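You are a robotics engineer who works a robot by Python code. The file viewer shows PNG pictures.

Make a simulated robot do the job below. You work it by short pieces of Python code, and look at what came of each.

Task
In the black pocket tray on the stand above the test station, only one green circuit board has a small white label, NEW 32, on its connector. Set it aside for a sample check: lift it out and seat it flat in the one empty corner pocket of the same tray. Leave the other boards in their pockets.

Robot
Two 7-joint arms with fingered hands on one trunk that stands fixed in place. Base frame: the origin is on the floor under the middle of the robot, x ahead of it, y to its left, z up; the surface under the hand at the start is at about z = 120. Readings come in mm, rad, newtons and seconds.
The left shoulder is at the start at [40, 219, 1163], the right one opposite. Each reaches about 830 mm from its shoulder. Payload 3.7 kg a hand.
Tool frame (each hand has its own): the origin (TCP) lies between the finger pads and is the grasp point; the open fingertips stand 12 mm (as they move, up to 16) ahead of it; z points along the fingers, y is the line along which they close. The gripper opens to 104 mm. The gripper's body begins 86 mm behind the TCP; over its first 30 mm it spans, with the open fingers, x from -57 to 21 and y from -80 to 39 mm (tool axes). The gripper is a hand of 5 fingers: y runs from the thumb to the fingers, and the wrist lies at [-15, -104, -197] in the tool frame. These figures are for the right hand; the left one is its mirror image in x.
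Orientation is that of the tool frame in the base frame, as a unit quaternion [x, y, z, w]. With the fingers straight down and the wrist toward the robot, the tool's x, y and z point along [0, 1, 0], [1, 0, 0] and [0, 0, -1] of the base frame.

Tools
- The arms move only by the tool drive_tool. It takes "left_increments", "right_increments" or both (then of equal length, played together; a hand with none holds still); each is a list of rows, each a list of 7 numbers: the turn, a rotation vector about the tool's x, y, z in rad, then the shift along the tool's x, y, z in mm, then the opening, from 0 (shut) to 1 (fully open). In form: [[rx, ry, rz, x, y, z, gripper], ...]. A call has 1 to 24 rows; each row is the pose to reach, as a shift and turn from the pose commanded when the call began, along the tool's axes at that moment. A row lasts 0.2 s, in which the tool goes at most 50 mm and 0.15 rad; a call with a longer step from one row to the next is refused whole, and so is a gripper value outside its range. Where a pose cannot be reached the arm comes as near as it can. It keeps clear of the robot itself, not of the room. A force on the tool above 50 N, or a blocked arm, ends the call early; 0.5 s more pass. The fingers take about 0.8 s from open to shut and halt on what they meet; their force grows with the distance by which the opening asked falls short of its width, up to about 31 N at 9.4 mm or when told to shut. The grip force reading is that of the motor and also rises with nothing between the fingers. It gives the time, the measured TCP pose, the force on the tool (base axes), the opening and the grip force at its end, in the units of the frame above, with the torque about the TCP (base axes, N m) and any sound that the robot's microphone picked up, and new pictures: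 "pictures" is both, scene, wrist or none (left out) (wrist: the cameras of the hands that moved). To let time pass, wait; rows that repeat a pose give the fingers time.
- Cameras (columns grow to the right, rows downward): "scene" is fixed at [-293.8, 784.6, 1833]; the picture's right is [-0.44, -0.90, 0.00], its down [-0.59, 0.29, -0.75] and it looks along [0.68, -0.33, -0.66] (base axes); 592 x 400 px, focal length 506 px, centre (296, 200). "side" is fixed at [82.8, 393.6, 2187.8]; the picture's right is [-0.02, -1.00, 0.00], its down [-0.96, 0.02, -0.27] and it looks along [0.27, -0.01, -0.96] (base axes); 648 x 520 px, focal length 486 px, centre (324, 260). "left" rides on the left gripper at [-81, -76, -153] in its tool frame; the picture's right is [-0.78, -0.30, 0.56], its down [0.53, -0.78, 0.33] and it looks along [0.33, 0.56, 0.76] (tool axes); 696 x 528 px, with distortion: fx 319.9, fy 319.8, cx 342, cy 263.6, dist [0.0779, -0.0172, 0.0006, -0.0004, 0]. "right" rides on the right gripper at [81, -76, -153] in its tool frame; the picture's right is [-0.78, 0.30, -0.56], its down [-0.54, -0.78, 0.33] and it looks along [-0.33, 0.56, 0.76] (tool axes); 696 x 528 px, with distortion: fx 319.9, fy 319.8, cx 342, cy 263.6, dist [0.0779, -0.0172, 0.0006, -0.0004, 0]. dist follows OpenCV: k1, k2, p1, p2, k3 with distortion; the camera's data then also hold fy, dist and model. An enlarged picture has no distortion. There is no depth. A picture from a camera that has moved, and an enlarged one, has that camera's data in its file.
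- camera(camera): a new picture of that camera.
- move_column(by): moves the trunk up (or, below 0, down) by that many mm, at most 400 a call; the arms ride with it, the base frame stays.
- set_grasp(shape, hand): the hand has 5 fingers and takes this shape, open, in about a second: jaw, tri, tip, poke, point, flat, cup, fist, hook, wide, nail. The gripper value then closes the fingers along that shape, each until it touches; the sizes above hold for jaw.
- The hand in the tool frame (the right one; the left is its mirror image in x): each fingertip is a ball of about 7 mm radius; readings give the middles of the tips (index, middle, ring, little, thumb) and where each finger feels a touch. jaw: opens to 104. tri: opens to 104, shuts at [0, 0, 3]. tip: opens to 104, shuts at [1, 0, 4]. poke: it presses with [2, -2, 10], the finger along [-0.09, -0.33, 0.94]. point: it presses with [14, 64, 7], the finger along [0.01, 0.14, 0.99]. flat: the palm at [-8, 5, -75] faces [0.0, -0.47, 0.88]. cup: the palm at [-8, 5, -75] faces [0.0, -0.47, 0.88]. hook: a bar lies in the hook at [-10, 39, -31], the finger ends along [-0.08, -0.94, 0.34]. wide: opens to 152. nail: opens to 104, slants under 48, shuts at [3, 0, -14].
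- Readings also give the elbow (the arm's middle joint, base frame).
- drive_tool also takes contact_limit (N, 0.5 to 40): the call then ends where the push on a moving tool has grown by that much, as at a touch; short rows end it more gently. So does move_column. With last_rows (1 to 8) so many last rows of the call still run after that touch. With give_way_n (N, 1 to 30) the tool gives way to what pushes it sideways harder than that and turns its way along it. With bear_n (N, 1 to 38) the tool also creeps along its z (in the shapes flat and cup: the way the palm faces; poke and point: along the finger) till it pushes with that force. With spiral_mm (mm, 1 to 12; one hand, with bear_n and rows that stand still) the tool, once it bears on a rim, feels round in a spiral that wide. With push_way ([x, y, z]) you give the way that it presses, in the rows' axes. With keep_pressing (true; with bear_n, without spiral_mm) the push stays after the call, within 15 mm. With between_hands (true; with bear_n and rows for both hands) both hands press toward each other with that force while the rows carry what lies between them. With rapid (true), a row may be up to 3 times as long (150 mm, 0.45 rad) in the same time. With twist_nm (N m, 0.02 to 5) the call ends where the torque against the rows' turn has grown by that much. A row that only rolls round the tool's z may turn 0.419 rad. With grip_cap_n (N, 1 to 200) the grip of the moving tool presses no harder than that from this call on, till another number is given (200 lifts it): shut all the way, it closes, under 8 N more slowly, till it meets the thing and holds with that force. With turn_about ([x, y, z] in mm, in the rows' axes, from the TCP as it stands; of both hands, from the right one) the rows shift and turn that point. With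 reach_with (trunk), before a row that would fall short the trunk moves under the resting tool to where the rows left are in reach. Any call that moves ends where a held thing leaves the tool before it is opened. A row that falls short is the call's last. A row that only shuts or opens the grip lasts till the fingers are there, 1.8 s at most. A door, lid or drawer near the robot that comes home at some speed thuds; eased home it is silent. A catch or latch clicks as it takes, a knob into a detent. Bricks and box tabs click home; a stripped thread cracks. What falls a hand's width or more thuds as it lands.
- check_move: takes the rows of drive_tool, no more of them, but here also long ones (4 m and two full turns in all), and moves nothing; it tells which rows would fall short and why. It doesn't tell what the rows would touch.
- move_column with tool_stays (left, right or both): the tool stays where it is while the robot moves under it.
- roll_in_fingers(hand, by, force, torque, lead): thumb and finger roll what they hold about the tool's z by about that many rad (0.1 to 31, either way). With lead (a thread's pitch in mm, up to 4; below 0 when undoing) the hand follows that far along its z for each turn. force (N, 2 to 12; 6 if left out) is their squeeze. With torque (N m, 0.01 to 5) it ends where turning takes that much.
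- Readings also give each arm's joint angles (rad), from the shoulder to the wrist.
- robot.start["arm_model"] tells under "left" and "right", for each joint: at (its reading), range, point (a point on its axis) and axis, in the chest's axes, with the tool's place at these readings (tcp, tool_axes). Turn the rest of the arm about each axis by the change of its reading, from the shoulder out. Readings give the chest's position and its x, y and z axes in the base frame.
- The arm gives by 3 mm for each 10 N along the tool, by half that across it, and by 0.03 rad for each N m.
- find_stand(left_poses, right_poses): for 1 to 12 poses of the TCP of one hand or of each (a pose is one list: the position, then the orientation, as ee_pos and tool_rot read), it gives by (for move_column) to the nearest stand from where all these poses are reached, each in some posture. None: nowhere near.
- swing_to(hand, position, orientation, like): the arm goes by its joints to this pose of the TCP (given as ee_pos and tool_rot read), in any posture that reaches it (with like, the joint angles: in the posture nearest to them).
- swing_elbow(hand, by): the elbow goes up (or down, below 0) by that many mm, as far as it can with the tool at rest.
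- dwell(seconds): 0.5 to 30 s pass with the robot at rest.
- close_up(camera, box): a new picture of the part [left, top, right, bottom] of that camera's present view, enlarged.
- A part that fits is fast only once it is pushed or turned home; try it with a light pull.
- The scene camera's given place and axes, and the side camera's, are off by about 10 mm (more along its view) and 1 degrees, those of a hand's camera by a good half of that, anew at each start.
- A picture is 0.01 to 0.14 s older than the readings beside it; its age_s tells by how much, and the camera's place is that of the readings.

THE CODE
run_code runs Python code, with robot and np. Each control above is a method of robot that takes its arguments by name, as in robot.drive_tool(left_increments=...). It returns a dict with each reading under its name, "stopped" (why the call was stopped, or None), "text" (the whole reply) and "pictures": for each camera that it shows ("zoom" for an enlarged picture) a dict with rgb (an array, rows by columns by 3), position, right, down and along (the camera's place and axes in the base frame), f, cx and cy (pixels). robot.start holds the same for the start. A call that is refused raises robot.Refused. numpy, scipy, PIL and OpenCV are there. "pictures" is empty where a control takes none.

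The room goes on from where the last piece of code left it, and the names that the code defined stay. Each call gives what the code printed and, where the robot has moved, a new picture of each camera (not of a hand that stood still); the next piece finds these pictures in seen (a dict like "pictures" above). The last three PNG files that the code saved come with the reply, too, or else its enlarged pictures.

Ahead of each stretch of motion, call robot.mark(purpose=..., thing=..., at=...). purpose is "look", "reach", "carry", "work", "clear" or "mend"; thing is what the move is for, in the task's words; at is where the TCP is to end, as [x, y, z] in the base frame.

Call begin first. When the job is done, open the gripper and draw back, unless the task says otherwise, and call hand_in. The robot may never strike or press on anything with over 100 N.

Request:
begin()

```text
The code runs in /workdir/runs/start0.
time: 0.0
left_ee_pos: [226.3, 280.5, 1285.9]
left_tool_rot: [0.707, 0.707, -0.001, 0.0]
left_force: [0.7, 0.1, 0.0]
left_torque: [-0.02, -0.01, 0.03]
left_opening: 103.4
left_gripper_force: 0.1
left_shape: jaw
left_fingertips: [[-5.8, 58.3, 4.0], [11.2, 59.0, 4.2], [28.3, 60.3, -0.3], [43.6, 57.2, -18.7], [0.0, -59.2, 2.0]]
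left_joint angles: [0.508, 2.112, 0.635, 2.098, 2.265, -1.653, 0.771]
left_elbow: [-31.5, 487.5, 1322.1]
right_ee_pos: [373.5, -133.3, 1255.9]
right_tool_rot: [0.708, 0.706, 0.001, 0.001]
right_force: [0.1, -0.3, 0.7]
right_torque: [-0.01, 0.01, 0.0]
right_opening: 103.6
right_gripper_force: 0.1
right_shape: jaw
right_fingertips: [[6.0, 57.4, 3.2], [-11.1, 58.5, 4.2], [-28.1, 58.3, -0.2], [-43.4, 56.8, -18.9], [-0.3, -59.6, 2.2]]
right_joint angles: [2.08, 0.663, -1.08, 1.955, 1.623, -1.988, 1.276]
right_elbow: [262.9, -399.0, 1299.3]
trunk travel left (down, up): [-400.0, 71.0]
chest position: [0.0, 2.5, 1161.3]
chest axes: [[1.0, 0.0, -0.0003], [0.0, 1.0, -0.0007], [0.0003, 0.0007, 1.0]]
at 0 s; pictures: scene, right, left, side
```

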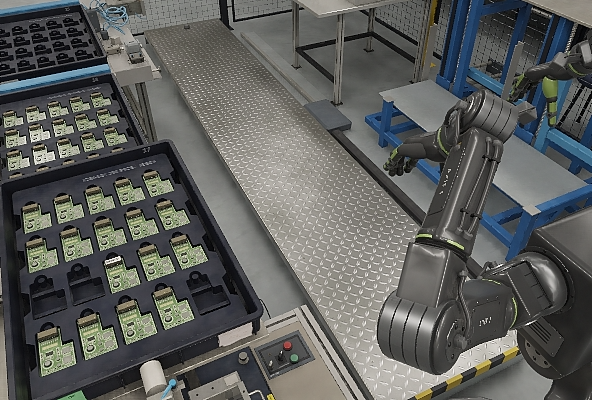

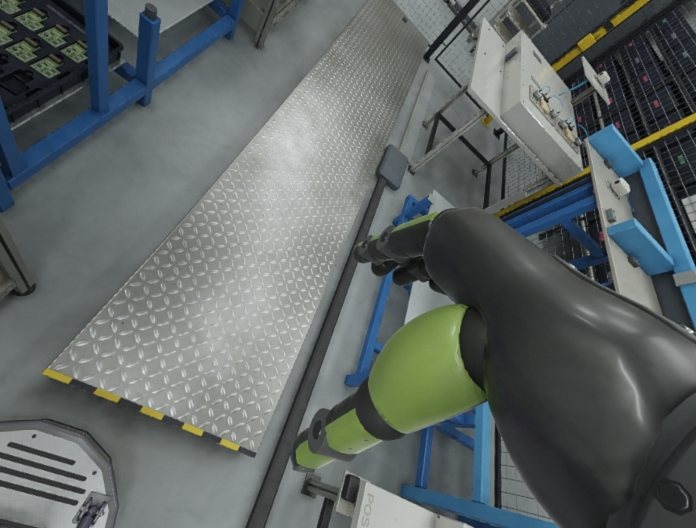

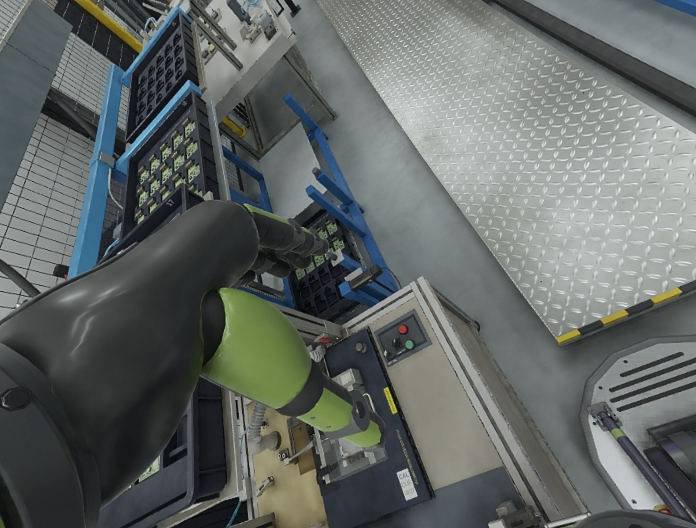

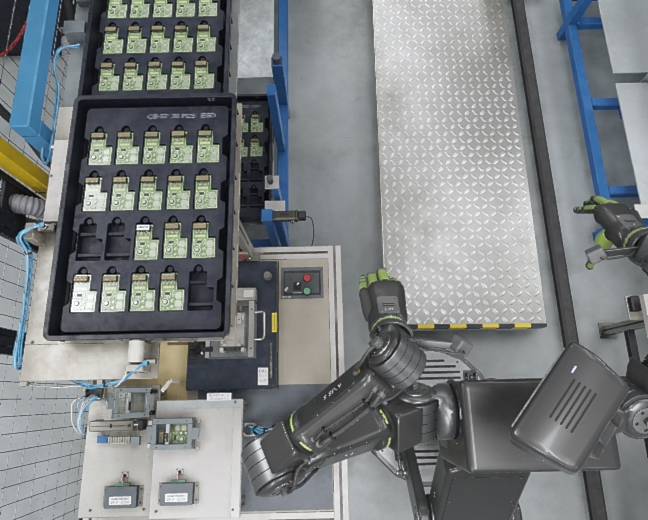

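```python
from PIL import Image
import pickle
print(robot.start.keys())
for k,v in robot.start['pictures'].items():
    print(k,{a:(b if a!='rgb' else b.shape) for a,b in v.items()})
def zoom(cam,box,name):
    r=robot.close_up(camera=cam,box=box)
    p=r['pictures']['zoom']
    Image.fromarray(p['rgb']).save(name+'.png')
    print(name,{a:(b if a!='rgb' else b.shape) for a,b in p.items()})
    return p
zs=zoom('side',[35,85,255,345],'zs')
zc=zoom('scene',[0,130,280,400],'zc')
```

```text
dict_keys(['stopped', 'text', 'time', 'left_ee_pos', 'left_tool_rot', 'left_force', 'left_torque', 'left_opening', 'left_gripper_force', 'left_shape', 'left_fingertips', 'left_joint angles', 'left_elbow', 'right_ee_pos', 'right_tool_rot', 'right_force', 'right_torque', 'right_opening', 'right_gripper_force', 'right_shape', 'right_fingertips', 'right_joint angles', 'right_elbow', 'trunk travel left (down, up)', 'chest position', 'chest axes', 'pictures', 'arm_model'])
scene {'position': array([-293.8,  784.6, 1833. ]), 'right': array([-0.4386, -0.8987,  0.    ]), 'down': array([-0.5906,  0.2883, -0.7537]), 'along': array([ 0.6773, -0.3306, -0.6572]), 'f': 506.2, 'cx': 296.0, 'cy': 200.0, 'age_s': 0.094, 'rgb': (400, 592, 3)}
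right {'position': array([ 296.8,  -51.9, 1407.8]), 'right': array([ 0.2966, -0.7759,  0.5569]), 'down': array([-0.7763, -0.5355, -0.3327]), 'along': array([ 0.5562, -0.3336, -0.7611]), 'f': 319.9, 'cx': 342.0, 'cy': 263.6, 'fy': 319.8, 'dist': array([ 0.0779, -0.0172,  0.0006, -0.0004,  0.    ]), 'model': 'radial', 'age_s': 0.032, 'rgb': (528, 696, 3)}
left {'position': array([ 149.5,  199.4, 1438.3]), 'right': array([-0.2957, -0.7773, -0.5552]), 'down': array([-0.7779,  0.5333, -0.3323]), 'along': array([ 0.5544,  0.3336, -0.7624]), 'f': 319.9, 'cx': 342.0, 'cy': 263.6, 'fy': 319.8, 'dist': array([ 0.0779, -0.0172,  0.0006, -0.0004,  0.    ]), 'model': 'radial', 'age_s': 0.032, 'rgb': (528, 696, 3)}
side {'position': array([  82.8,  393.6, 2187.8]), 'right': array([-0.0202, -0.9998,  0.    ]), 'down': array([-0.9631,  0.0195, -0.2683]), 'along': array([ 0.2682, -0.0054, -0.9633]), 'f': 485.9, 'cx': 324.0, 'cy': 260.0, 'age_s': 0.087, 'rgb': (520, 648, 3)}
zs {'position': array([  82.8,  393.6, 2187.8]), 'right': array([-0.0202, -0.9998,  0.    ]), 'down': array([-0.9631,  0.0195, -0.2683]), 'along': array([ 0.2682, -0.0054, -0.9633]), 'f': 971.9, 'cx': 648.0, 'cy': 350.0, 'age_s': 0.087, 'rgb': (520, 648, 3)}
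zc {'position': array([-293.8,  784.6, 1833. ]), 'right': array([-0.4386, -0.8987,  0.    ]), 'down': array([-0.5906,  0.2883, -0.7537]), 'along': array([ 0.6773, -0.3306, -0.6572]), 'f': 749.9, 'cx': 438.5, 'cy': 103.7, 'age_s': 0.094, 'rgb': (400, 592, 3)}
at 0 s; pictures: zs.png, zc.png
```

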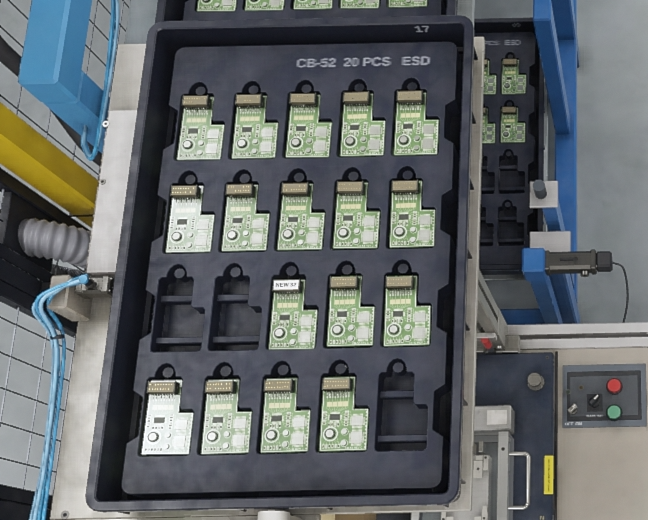

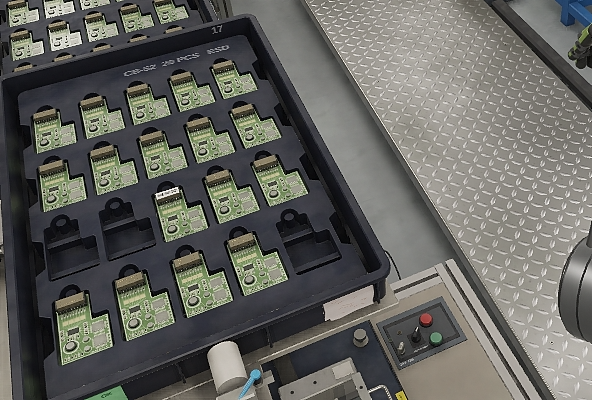

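```python
zs2=zoom('side',[120,210,228,320],'zs2')
zc2=zoom('scene',[90,240,160,305],'zc2')
zc3=zoom('scene',[150,255,250,335],'zc3')
```

```text
zs2 {'position': array([  82.8,  393.6, 2187.8]), 'right': array([-0.0202, -0.9998,  0.    ]), 'down': array([-0.9631,  0.0195, -0.2683]), 'along': array([ 0.2682, -0.0054, -0.9633]), 'f': 2297.2, 'cx': 1033.1, 'cy': 236.4, 'age_s': 0.087, 'rgb': (520, 648, 3)}
zc2 {'position': array([-293.8,  784.6, 1833. ]), 'right': array([-0.4386, -0.8987,  0.    ]), 'down': array([-0.5906,  0.2883, -0.7537]), 'along': array([ 0.6773, -0.3306, -0.6572]), 'f': 3115.1, 'cx': 1348.3, 'cy': -246.2, 'age_s': 0.094, 'rgb': (400, 592, 3)}
zc3 {'position': array([-293.8,  784.6, 1833. ]), 'right': array([-0.4386, -0.8987,  0.    ]), 'down': array([-0.5906,  0.2883, -0.7537]), 'along': array([ 0.6773, -0.3306, -0.6572]), 'f': 2531.1, 'cx': 776.0, 'cy': -275.0, 'age_s': 0.094, 'rgb': (400, 592, 3)}
at 0 s; pictures: zs2.png, zc2.png, zc3.png
```

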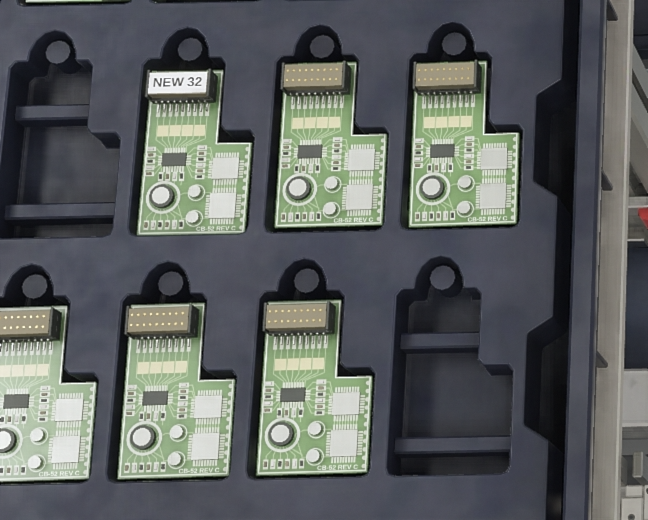

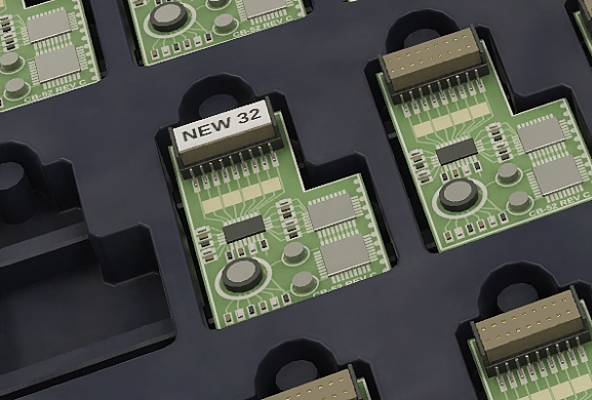

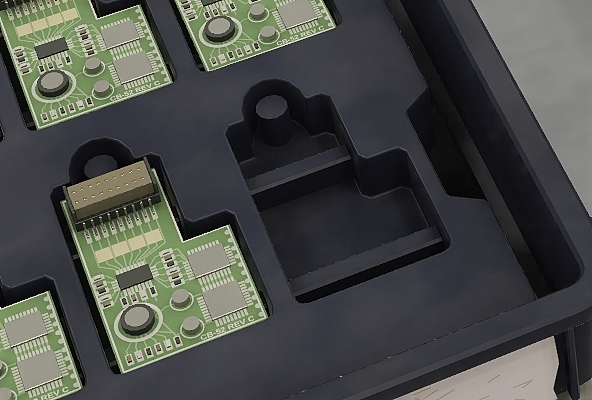

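```python
np.set_printoptions(precision=2,suppress=True,linewidth=150)
def ray(p,u,v):
    d=p['along']+p['right']*(u-p['cx'])/p['f']+p['down']*(v-p['cy'])/p.get('fy',p['f'])
    return np.array(p['position'],float),d/np.linalg.norm(d)
def tri(*rs):
    A=np.zeros((3,3));b=np.zeros(3)
    for o,d in rs:
        M=np.eye(3)-np.outer(d,d);A+=M;b+=M@o
    X=np.linalg.solve(A,b)
    return X,[round(float(np.linalg.norm(np.cross(X-o,d))),1) for o,d in rs]
def onz(p,u,v,z):
    o,d=ray(p,u,v);return o+d*(z-o[2])/d[2]
pairs={'label':((zs2,177,82),(zc2,222,125)),
'lab_tl':((zs2,149,72),(zc2,173,126)),
'lab_tr':((zs2,208,71),(zc2,265,99)),
'lab_br':((zs2,207,93),(zc2,272,124)),
'lab_bl':((zs2,147,94),(zc2,178,152)),
'cap':((zs2,160,195),(zc2,241,273)),
'b_bl':((zs2,137,235),(zc2,216,328)),
'b_br':((zs2,245,233),(zc2,392,270)),
'b_r':((zs2,251,143),(zc2,359,174)),
'b_in':((zs2,217,143),(zc2,304,190)),
'peg':((zs2,442,277),(zc3,271,106)),
'pk_bl':((zs2,388,474),(zc3,297,303)),
'pk_br':((zs2,509,472),(zc3,450,247)),
'cap2':((zs2,281,433),(zc3,136,319)),
'b2_bl':((zs2,257,476),(zc3,122,373)),
'b2_br':((zs2,367,474),(zc3,268,317)),
'rim_nr':((zs,457,497),(zc,386,272)),
'rim_fr':((zs,468,19),(zc,252,17)),
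}
for k,(a,b) in pairs.items():
    print(k,*tri(ray(*a),ray(*b)))
zs3=zoom('side',[120,212,174,266],'zs3')
zs4=zoom('side',[170,260,230,320],'zs4')
```

```text
label [ 478.04  816.87 1083.52] [4.3, 4.3]
lab_tl [ 483.34  831.08 1084.65] [4.3, 4.3]
lab_tr [ 483.95  801.98 1082.88] [4.2, 4.2]
lab_br [ 472.48  802.03 1082.16] [4.0, 4.0]
lab_bl [ 471.9   831.59 1083.87] [4.1, 4.1]
cap [ 420.66  823.76 1075.64] [4.3, 4.3]
b_bl [ 400.08  834.   1076.99] [3.3, 3.3]
b_br [ 400.35  780.45 1075.67] [3.3, 3.3]
b_r [ 448.65  781.42 1071.95] [4.0, 4.0]
b_in [ 448.93  798.66 1072.49] [3.8, 3.8]
peg [ 375.87  680.88 1072.85] [3.7, 3.7]
pk_bl [ 275.73  700.9  1080.79] [2.9, 2.9]
pk_br [ 275.74  642.57 1079.6 ] [2.8, 2.8]
cap2 [ 297.49  754.9  1077.21] [3.4, 3.4]
b2_bl [ 276.5   765.19 1077.92] [3.1, 3.1]
b2_br [ 276.39  711.82 1078.25] [2.9, 2.9]
rim_nr [ 219.95  604.06 1096.  ] [0.7, 0.7]
rim_fr [ 835.52  605.69 1085.48] [7.8, 7.8]
zs3 {'position': array([  82.8,  393.6, 2187.8]), 'right': array([-0.02, -1.  ,  0.  ]), 'down': array([-0.96,  0.02, -0.27]), 'along': array([ 0.27, -0.01, -0.96]), 'f': 4679.5, 'cx': 2028.4, 'cy': 462.2, 'age_s': 0.087, 'rgb': (520, 648, 3)}
zs4 {'position': array([  82.8,  393.6, 2187.8]), 'right': array([-0.02, -1.  ,  0.  ]), 'down': array([-0.96,  0.02, -0.27]), 'along': array([ 0.27, -0.01, -0.96]), 'f': 4211.6, 'cx': 1398.7, 'cy': 0.0, 'age_s': 0.087, 'rgb': (520, 648, 3)}
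at 0 s; pictures: zs3.png, zs4.png
```

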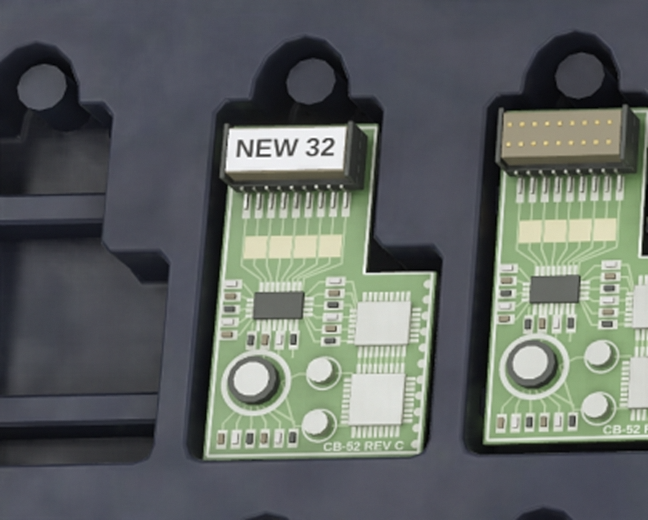

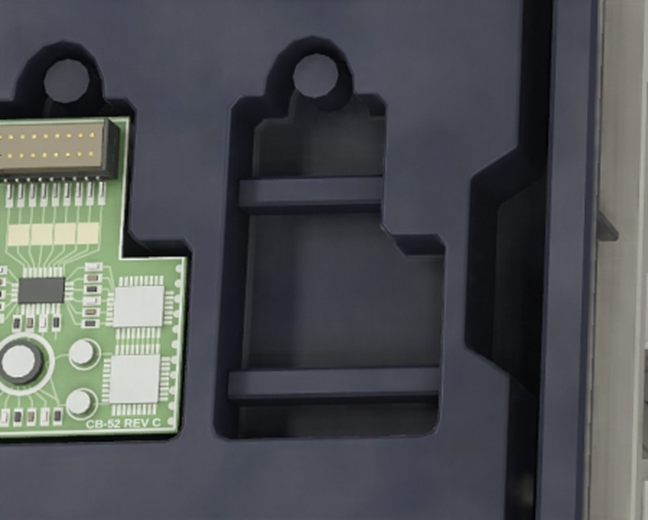

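```python
from scipy.spatial.transform import Rotation as R, Slerp
import pprint
pprint.pprint(robot.start['arm_model']['left'])
R0=R.from_matrix(np.array([[0,1,0],[1,0,0],[0,0,-1]]).T)
def rel(p0,q0,p1,R1,g):
    Ra=R.from_quat(q0)
    return list((Ra.inv()*R1).as_rotvec())+list(Ra.inv().apply(np.array(p1)-np.array(p0)))+[g]
p0=robot.start['left_ee_pos'];q0=robot.start['left_tool_rot']
for yaw in (0,30,60,90):
    Rr=R.from_euler('z',yaw,degrees=True)*R0
    poses=[[478,817,1080]+list(Rr.as_quat()),[478,817,1140]+list(Rr.as_quat()),[354,680,1080]+list(Rr.as_quat())]
    print(yaw,robot.find_stand(left_poses=poses)['text'])
    print(robot.check_move(left_increments=[rel(p0,q0,[478,817,1160],Rr,0.5),rel(p0,q0,[478,817,1080],Rr,0.5),rel(p0,q0,[478,817,1130],Rr,0.5),rel(p0,q0,[354,680,1130],Rr,0.5),rel(p0,q0,[354,680,1080],Rr,0.5)])['text'])
```

```text
{'at': [0.50719, 2.1122, 0.63495, 2.09719, 2.26596, -1.65335, 0.77161],
 'axis': [[0.0, -1.0, -0.0007],
          [0.8739, -0.0003, 0.486],
          [0.2505, -0.8566, -0.451],
          [0.8537, 0.4152, -0.3144],
          [-0.5206, 0.6952, -0.4956],
          [-0.5566, -0.7165, -0.4204],
          [-0.6022, -0.0006, 0.7983]],
 'point': [[39.7, 149.8, 0.7],
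           [39.7, 218.3, 0.8],
           [15.8, 299.8, 43.7],
           [-30.7, 483.9, 160.5],
           [18.4, 430.5, 223.2],
           [122.0, 292.1, 321.8],
           [155.2, 292.1, 277.9]],
 'range': [[-1.15192, 2.96706],
           [-0.40143, 2.56563],
           [-2.56563, 2.56563],
           [0.03491, 2.51327],
           [-2.86234, 2.86234],
           [-2.00713, 2.00713],
           [-3.00197, 3.00197]],
 'slides': [False, False, False, False, False, False, False],
 'tcp': [226.6, 277.2, 124.6],
 'tool_axes': [[-0.0001, 1.0, 0.0007],
               [1.0, 0.0001, 0.0005],
               [0.0005, 0.0007, -1.0]]}
0 by: None
left hand would fall short: row 1, 2, 3, 4 (row 1: the arm is stretched; short by 131.0 mm and 0.0 rad; another posture of the arm reaches the last pose; with reach_with the robot looks for a place from which the rows are in reach)
left fingertips at the last pose, as now bent (base frame): [[413.0, 673.0, 1079.0], [414.0, 690.0, 1078.0], [415.0, 707.0, 1082.0], [412.0, 722.0, 1101.0], [296.0, 679.0, 1080.0]]
30 by: None
left hand would fall short: row 1, 2, 3, 4 (row 1: the arm is stretched; short by 88.0 mm and 0.07 rad; another posture of the arm reaches the last pose; with reach_with the robot looks for a place from which the rows are in reach)
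left fingertips at the last pose, as now bent (base frame): [[408.0, 703.0, 1079.0], [400.0, 718.0, 1078.0], [393.0, 734.0, 1082.0], [383.0, 745.0, 1101.0], [304.0, 650.0, 1080.0]]
60 by: None
left hand would fall short: row 1, 2, 3 (row 1: the arm is stretched; short by 64.0 mm and 0.122 rad; another posture of the arm reaches the last pose; with reach_with the robot looks for a place from which the rows are in reach)
left fingertips at the last pose, as now bent (base frame): [[389.0, 727.0, 1079.0], [375.0, 736.0, 1078.0], [361.0, 745.0, 1082.0], [346.0, 750.0, 1101.0], [325.0, 628.0, 1080.0]]
90 by: None
left hand would fall short: row 1, 2, 3, 4 (row 1: the arm is stretched; short by 70.0 mm and 0.192 rad; another posture of the arm reaches the last pose; with reach_with the robot looks for a place from which the rows are in reach)
left fingertips at the last pose, as now bent (base frame): [[361.0, 737.0, 1079.0], [344.0, 738.0, 1078.0], [327.0, 739.0, 1082.0], [312.0, 736.0, 1101.0], [355.0, 620.0, 1080.0]]
at 0 s; pictures: scene, side
```

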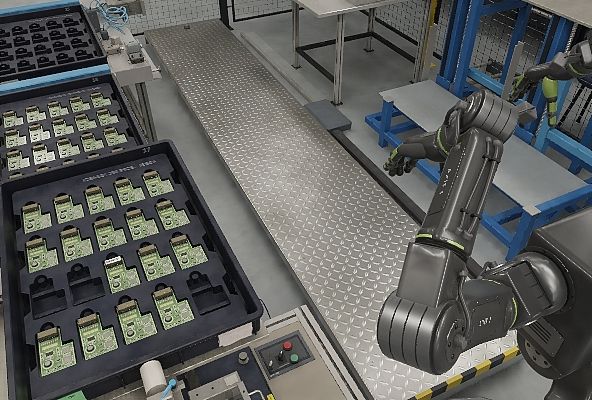

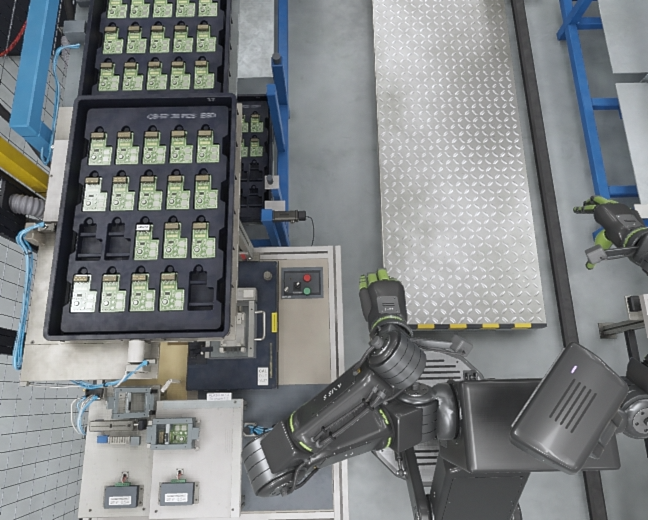

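```python
import cv2
def zoomq(cam,box):
    return robot.close_up(camera=cam,box=box)['pictures']['zoom']
def show(p,name,crop=None,s=2,gamma=0.7,step=20,pts=None):
    im=p['rgb']
    if crop is None: crop=[0,0,im.shape[1],im.shape[0]]
    l,t,r,b=crop
    a=(255*(im[t:b,l:r]/255.)**gamma).astype(np.uint8)
    a=cv2.resize(a,None,fx=s,fy=s,interpolation=cv2.INTER_CUBIC)
    a=np.ascontiguousarray(a)
    for u in range((l//step+1)*step,r,step):
        x=int((u-l+0.5)*s);cv2.line(a,(x,0),(x,8),(255,255,0),1);cv2.putText(a,str(u),(x-12,20),0,0.35,(255,255,0),1)
    for v in range((t//step+1)*step,b,step):
        y=int((v-t+0.5)*s);cv2.line(a,(0,y),(8,y),(255,255,0),1);cv2.putText(a,str(v),(10,y+4),0,0.35,(255,255,0),1)
    if pts is not None:
        for (u,v) in pts:
            cv2.drawMarker(a,(int(round((u-l+0.5)*s)),int(round((v-t+0.5)*s))),(255,0,0),cv2.MARKER_CROSS,8,1)
    Image.fromarray(a).save(name+'.png')
A=zoomq('side',[125,212,165,244]);B=zoomq('scene',[97,247,139,275])
show(A,'A',s=2,step=40);show(B,'B',s=2,step=40)
print(A['f'],A['cx'],A['cy'],B['f'],B['cx'],B['cy'])
```

```text
7775.2 3188.0 772.0 7135.2 2805.0 -659.8
at 0 s; pictures: A.png, B.png
```

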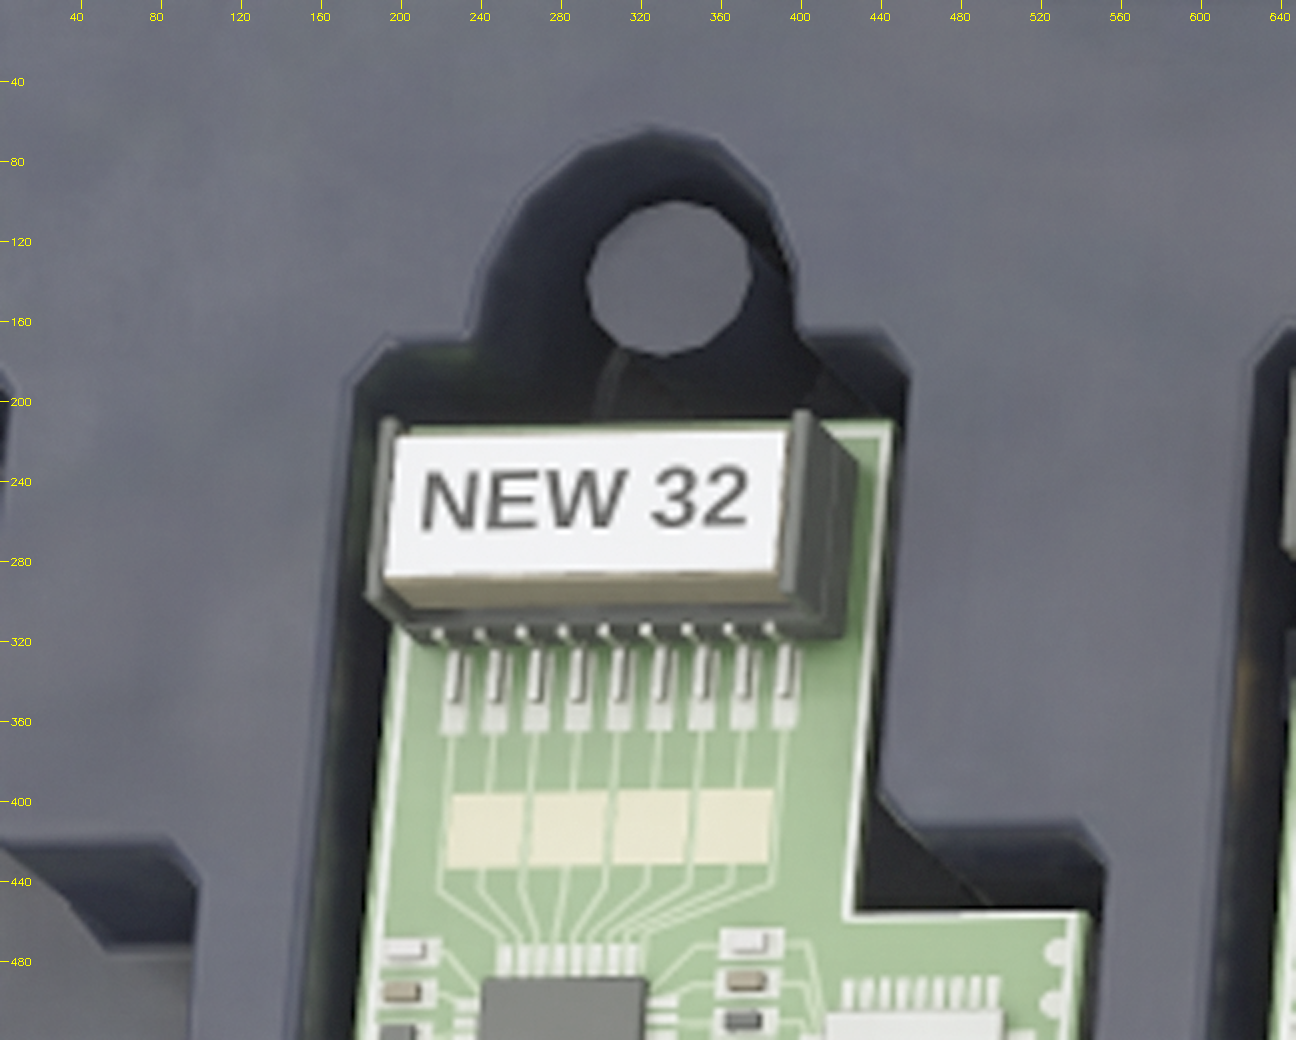

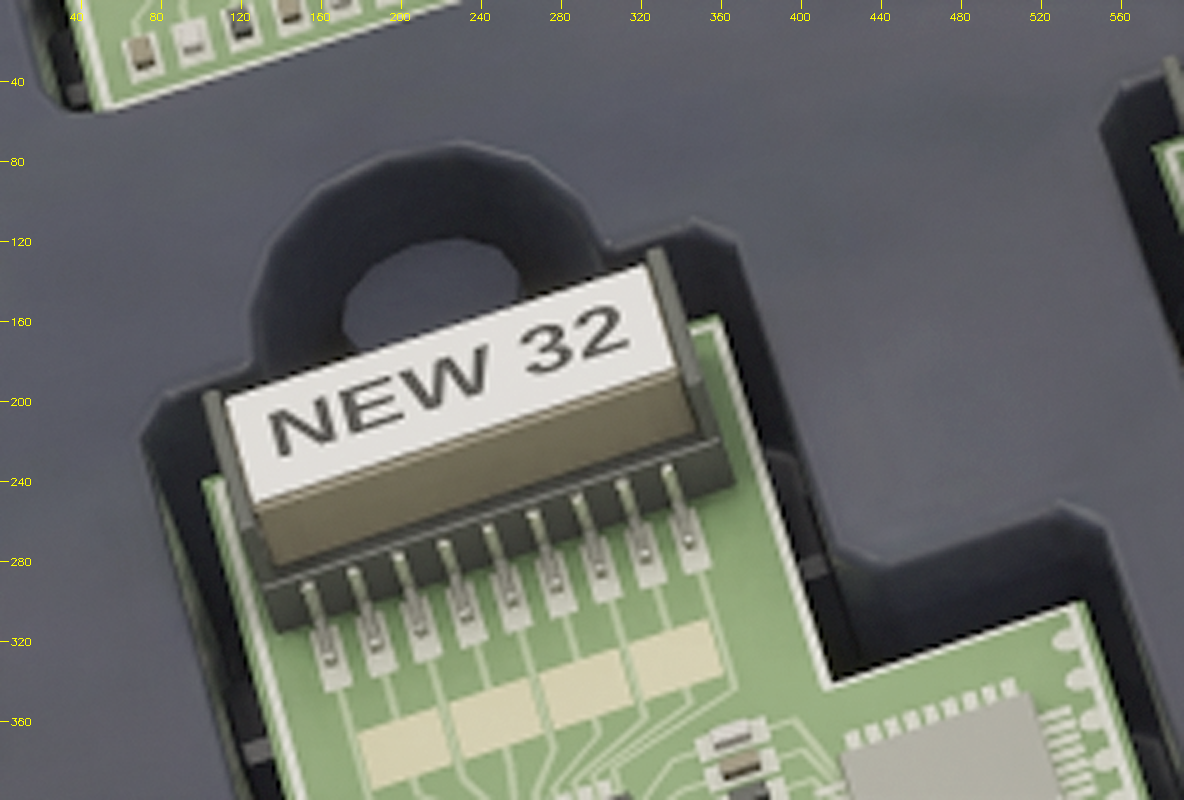

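```python
pp={'lab_tl':((396,436),(226,398)),'lab_tr':((787,431),(644,266)),'lab_br':((776,571),(675,367)),'lab_bl':((384,576),(256,502)),
'b_tr':((895,421),(718,315)),'b_in':((855,911),(833,680)),'b_r':((1088,911),(1084,601)),
'con_base_br':((842,638),(735,483)),'con_base_bl':((420,644),(278,632)),
'pad_tr':((772,790),(708,621)),'pad_bl':((445,868),(376,789)),
'peg':((669,278),(432,303)),
'tray_a':((880,329),(697,219)),'tray_b':((910,371),(736,243)),'tray_c':((392,340),(166,396)),'tray_d':((346,384),(141,438)),
'tray_e':((1080,820),(1061,502)),'tray_f':((1106,863),(1105,526)),'tray_top':((652,128),(390,151))}
F={}
for k,(a,b) in pp.items():
    X,e=tri(ray(A,a[0]/2-.5,a[1]/2-.5),ray(B,b[0]/2-.5,b[1]/2-.5));F[k]=X
    print(k,X,e)
```

```text
lab_tl [ 483.53  831.36 1083.36] [4.2, 4.2]
lab_tr [ 483.46  802.26 1083.13] [4.1, 4.1]
lab_br [ 472.24  802.17 1083.55] [4.0, 4.0]
lab_bl [ 472.31  831.22 1083.69] [4.2, 4.2]
b_tr [ 488.45  798.62 1071.29] [4.0, 4.0]
b_in [ 449.04  798.42 1072.29] [4.0, 4.0]
b_r [ 448.71  780.97 1072.21] [4.0, 4.0]
con_base_br [ 470.7   800.89 1072.32] [4.1, 4.1]
con_base_bl [ 470.92  832.7  1072.16] [4.2, 4.2]
pad_tr [ 458.75  805.31 1072.08] [4.1, 4.1]
pad_bl [ 452.93  829.23 1072.49] [4.2, 4.2]
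peg [ 500.98  817.18 1069.29] [4.3, 4.3]
tray_a [ 493.94  798.24 1076.06] [4.4, 4.4]
tray_b [ 490.82  796.09 1075.46] [4.2, 4.2]
tray_c [ 494.35  835.67 1074.9 ] [4.2, 4.2]
tray_d [ 490.34  838.17 1075.84] [4.6, 4.6]
tray_e [ 454.41  780.46 1076.65] [4.0, 4.0]
tray_f [ 450.95  778.23 1076.56] [4.1, 4.1]
tray_top [ 510.65  816.84 1075.86] [4.4, 4.4]
at 0 s; pictures: none, as the robot has not moved
```

```python
from scipy.optimize import least_squares
AM=robot.start['arm_model']['left']
AT=np.array(AM['at']);AX=np.array(AM['axis']);PT=np.array(AM['point']);RG=np.array(AM['range'])
def fk(q,chest=np.array([0,2.5,1161.3])):
    Rm=np.eye(3);t=np.zeros(3);P=[]
    for i in range(7):
        P.append(Rm@PT[i]+t+chest)
        Ri=R.from_rotvec(AX[i]/np.linalg.norm(AX[i])*(q[i]-AT[i])).as_matrix()
        t=t+Rm@(PT[i]-Ri@PT[i]);Rm=Rm@Ri
    return Rm@np.array(AM['tcp'])+t+chest,R.from_matrix(Rm@np.array(AM['tool_axes']).T),np.array(P)
def ik(p,Rr,q0,chest=np.array([0,2.5,1161.3])):
    def f(q):
        a,b,_=fk(q,chest);return np.r_[a-p,300*(b*Rr.inv()).as_rotvec(),0.5*(q-q0)]
    s=least_squares(f,np.clip(q0,RG[:,0]+.02,RG[:,1]-.02),bounds=(RG[:,0]+.01,RG[:,1]-.01))
    return s.x,np.linalg.norm(s.fun[:6])
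def Rg(phi,pitch=0,yaw=0):
    return R.from_euler('z',yaw,degrees=True)*R.from_euler('y',-pitch,degrees=True)*R.from_euler('x',phi,degrees=True)*R0
print(Rg(40).as_matrix().T)
for phi in (35,40,45,50):
  for dz in (0,60):
    out=[]
    for p in ([478,817,1083],[478,817,1125]):
        q,e=ik(np.array(p),Rg(phi),AT,np.array([0,2.5,1161.3+dz]));out.append((q,round(e,1),fk(q,np.array([0,2.5,1161.3+dz]))[2][3]))
    print(phi,dz,out)
  print(robot.check_move(left_increments=[rel(p0,q0,[478,797,1140],Rg(phi),0.5),rel(p0,q0,[478,817,1082],Rg(phi),0.5),rel(p0,q0,[478,817,1115],Rg(phi),0.5),rel(p0,q0,[354,680,1115],Rg(phi),0.5),rel(p0,q0,[354,680,1080],Rg(phi),0.5)])['text'])
  print(robot.find_stand(left_poses=[[478,817,1082]+list(Rg(phi).as_quat()),[478,817,1115]+list(Rg(phi).as_quat())])['text'])
```

```text
[[ 0.    0.77  0.64]
 [ 1.    0.    0.  ]
 [ 0.    0.64 -0.77]]
35 0 [(array([ 1.53,  1.1 , -0.57,  0.44,  0.81, -1.06, -1.07]), np.float64(0.0), array([ 194.29,  498.27, 1172.13])), (array([ 1.86,  0.99, -0.74,  0.15,  0.77, -1.03, -1.18]), np.float64(0.6), array([ 212.35,  479.03, 1229.11]))]
35 60 [(array([ 1.24,  1.14, -0.48,  0.55,  0.92, -0.97, -1.  ]), np.float64(0.0), array([ 178.28,  505.33, 1193.24])), (array([ 1.43,  1.12, -0.53,  0.48,  0.85, -1.04, -1.04]), np.float64(0.0), array([ 188.74,  501.45, 1218.24]))]
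every row is in reach
left fingertips at the last pose, as now bent (base frame): [[413.0, 676.0, 1076.0], [414.0, 691.0, 1085.0], [415.0, 702.0, 1098.0], [412.0, 704.0, 1122.0], [296.0, 680.0, 1080.0]]
by: None
40 0 [(array([ 1.33,  1.16, -0.5 ,  0.65,  0.8 , -1.04, -0.97]), np.float64(0.0), array([ 175.88,  507.53, 1146.84])), (array([ 1.55,  1.11, -0.57,  0.54,  0.73, -1.1 , -1.03]), np.float64(0.0), array([ 190.29,  500.29, 1176.11]))]
40 60 [(array([ 1.08,  1.19, -0.44,  0.71,  0.89, -0.93, -0.91]), np.float64(0.0), array([ 159.64,  511.77, 1177.94])), (array([ 1.25,  1.17, -0.47,  0.68,  0.83, -1.01, -0.95]), np.float64(0.0), array([ 170.28,  509.44, 1196.97]))]
every row is in reach
left fingertips at the last pose, as now bent (base frame): [[413.0, 677.0, 1076.0], [414.0, 690.0, 1086.0], [415.0, 701.0, 1100.0], [412.0, 700.0, 1124.0], [296.0, 681.0, 1080.0]]
by: None
45 0 [(array([ 1.18,  1.2 , -0.46,  0.79,  0.78, -1.  , -0.89]), np.float64(0.0), array([ 160.4 ,  513.27, 1132.32])), (array([ 1.39,  1.16, -0.51,  0.72,  0.72, -1.07, -0.96]), np.float64(0.0), array([ 175.46,  508.04, 1154.7 ]))]
45 60 [(array([ 0.95,  1.22, -0.41,  0.83,  0.84, -0.87, -0.81]), np.float64(0.0), array([ 144.38,  516.18, 1169.26])), (array([ 1.1 ,  1.21, -0.44,  0.81,  0.8 , -0.96, -0.87]), np.float64(0.0), array([ 154.73,  514.67, 1184.59]))]
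every row is in reach
left fingertips at the last pose, as now bent (base frame): [[413.0, 677.0, 1075.0], [414.0, 690.0, 1087.0], [415.0, 699.0, 1102.0], [412.0, 696.0, 1126.0], [296.0, 681.0, 1080.0]]
by: None
50 0 [(array([ 1.06,  1.23, -0.42,  0.9 ,  0.74, -0.95, -0.82]), np.float64(0.0), array([ 146.57,  517.52, 1122.95])), (array([ 1.25,  1.2 , -0.47,  0.84,  0.69, -1.03, -0.9 ]), np.float64(0.0), array([ 161.79,  513.42, 1140.65]))]
50 60 [(array([ 0.84,  1.25, -0.39,  0.92,  0.77, -0.81, -0.72]), np.float64(0.0), array([ 131.68,  519.4 , 1164.01])), (array([ 0.98,  1.24, -0.41,  0.91,  0.75, -0.91, -0.79]), np.float64(0.0), array([ 141.1 ,  518.56, 1176.76]))]
every row is in reach
left fingertips at the last pose, as now bent (base frame): [[413.0, 678.0, 1075.0], [414.0, 689.0, 1088.0], [415.0, 697.0, 1103.0], [412.0, 692.0, 1127.0], [296.0, 681.0, 1080.0]]
by: 0.0
at 0 s; pictures: scene, side
```

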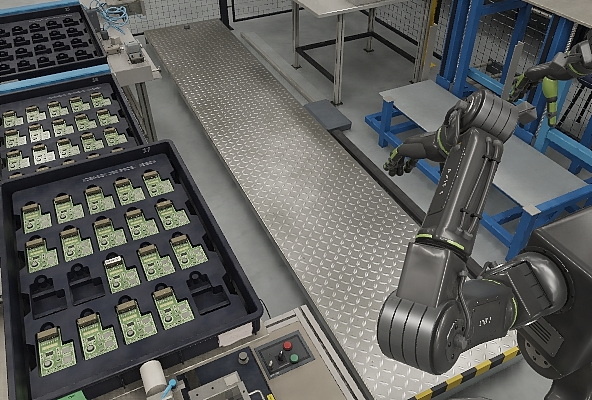

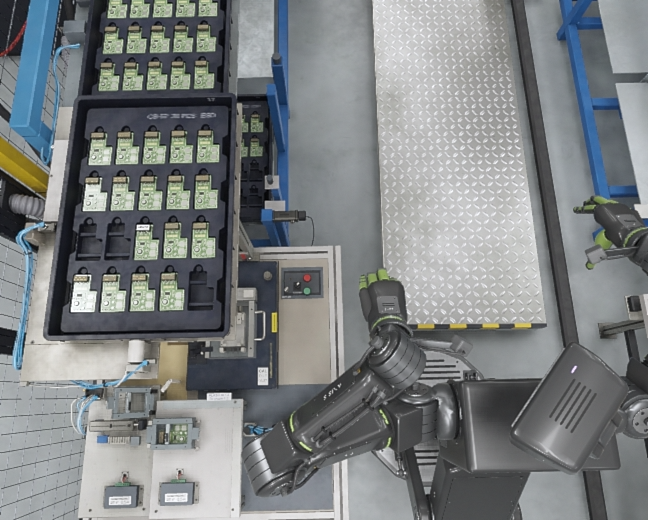

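```python
S={'p':np.array(p0,float),'R':R.from_quat(q0),'g':1.0}
LOG=[]
def rows_to(poses):
    return [list((S['R'].inv()*Rr).as_rotvec())+list(S['R'].inv().apply(np.array(p)-S['p']))+[float(g)] for p,Rr,g in poses]
def line(p1,R1=None,g1=None,n=8,ease=True,hold=0):
    R1=S['R'] if R1 is None else R1; g1=S['g'] if g1 is None else g1
    sl=Slerp([0,1],R.concatenate([S['R'],R1]));out=[]
    for i in range(1,n+1):
        t=i/n;s=(1-np.cos(np.pi*t))/2 if ease else t
        out.append((S['p']+(np.array(p1)-S['p'])*s,sl(min(s,1)),S['g']+(g1-S['g'])*s))
    return out+[out[-1]]*hold
def brief(r):
    for k in ('stopped','time','left_ee_pos','left_tool_rot','left_force','left_torque','left_opening','left_gripper_force','left_fingertips','left_elbow','left_joint angles','chest position'):
        if k in r: print(k,r[k])
def go(poses,**kw):
    r=robot.drive_tool(left_increments=rows_to(poses),**kw)
    S['p'],S['R'],S['g']=np.array(poses[-1][0],float),poses[-1][1],poses[-1][2]
    LOG.append(r);print(r['text']);return r
PHI=38
pre=[478,803,1128]
robot.mark(purpose='reach',thing='green circuit board labelled NEW 32',at=pre)
r=robot.set_grasp(shape='tip',hand='left');brief(r)
path=line(pre,Rg(PHI),0.25,n=20)
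print(robot.check_move(left_increments=rows_to(path))['text'])
r=go(path)
```

```text
stopped None
time 0.9
left_ee_pos [227.3, 279.7, 1285.8]
left_tool_rot [0.707, 0.707, -0.001, 0.0]
left_force [-0.5, 0.6, -0.1]
left_torque [0.03, -0.02, 0.0]
left_opening 103.5
left_gripper_force 0.1
left_fingertips [[-0.3, 58.1, 2.8], [8.6, -4.3, -42.0], [24.8, -7.5, -50.6], [36.3, -9.5, -55.8], [0.0, -59.2, 2.0]]
left_elbow [-31.9, 482.4, 1322.8]
left_joint angles [0.508, 2.112, 0.635, 2.096, 2.267, -1.653, 0.771]
chest position [-0.4, -0.3, 1161.5]
every row is in reach
left fingertips at the last pose, as now bent (base frame): [[537.0, 804.0, 1128.0], [475.0, 783.0, 1169.0], [471.0, 791.0, 1185.0], [470.0, 796.0, 1196.0], [420.0, 803.0, 1128.0]]
time: 5.5
left_ee_pos: [479.9, 798.4, 1135.0]
left_tool_rot: [0.667, 0.67, 0.231, -0.228]
left_force: [-1.2, -2.4, 3.4]
left_torque: [0.01, -0.02, 0.06]
left_opening: 25.7
left_gripper_force: 0.1
left_shape: tip
left_fingertips: [[-0.3, 20.4, 3.8], [9.1, -4.5, -47.8], [24.5, -6.9, -55.0], [36.3, -7.3, -61.3], [-1.1, -21.1, 2.8]]
left_touch: [[-1.5, 23.0, 11.9], -, -, -, [5.0, -21.1, 8.3]]
left_joint angles: [-0.728, 2.019, 0.522, 0.646, 1.918, -0.792, -0.84]
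left_elbow: [148.6, 497.4, 1260.1]
right_ee_pos: [374.6, -134.2, 1255.1]
right_tool_rot: [0.708, 0.706, -0.001, 0.001]
right_force: [0.5, 0.4, -0.1]
right_torque: [0.0, -0.02, -0.04]
right_opening: 103.6
right_gripper_force: 0.2
right_shape: jaw
right_fingertips: [[6.0, 57.4, 3.2], [-11.1, 58.5, 4.2], [-28.1, 58.3, -0.2], [-43.4, 56.8, -18.9], [-0.3, -59.6, 2.2]]
right_joint angles: [2.082, 0.658, -1.08, 1.951, 1.623, -1.988, 1.278]
right_elbow: [264.1, -400.8, 1296.5]
left joints allow a turn about the tool's z of: [0.175, -0.175]
trunk travel left (down, up): [-400.0, 71.0]
chest position: [1.3, -0.1, 1162.6]
chest axes: [[1.0, -0.0002, -0.001], [0.0002, 1.0, -0.0008], [0.001, 0.0008, 1.0]]
stopped in row 20 (left hand): the held thing left the tool; the commanded pose is now the measured one
at 5 s; pictures: scene, left, side
```

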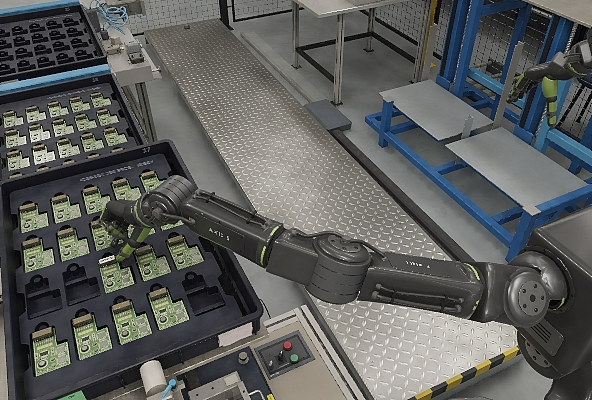

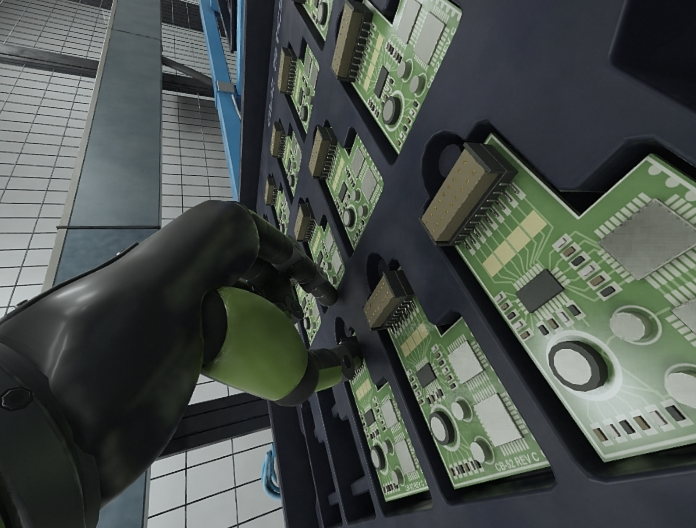

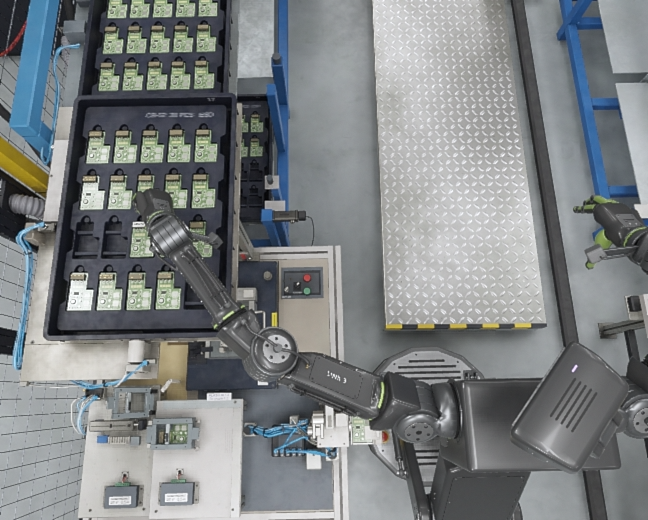

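```python
seen1=dict(seen)
L1=zoomq('left',[270,240,470,420]);show(L1,'L1',s=1.6,step=40,gamma=0.55)
C1=zoomq('scene',[80,205,180,295]);show(C1,'C1',s=2,step=40)
D1=zoomq('side',[35,85,255,345]);show(D1,'D1',s=1.6,step=40)
```

```text
at 5 s; pictures: L1.png, C1.png, D1.png
```

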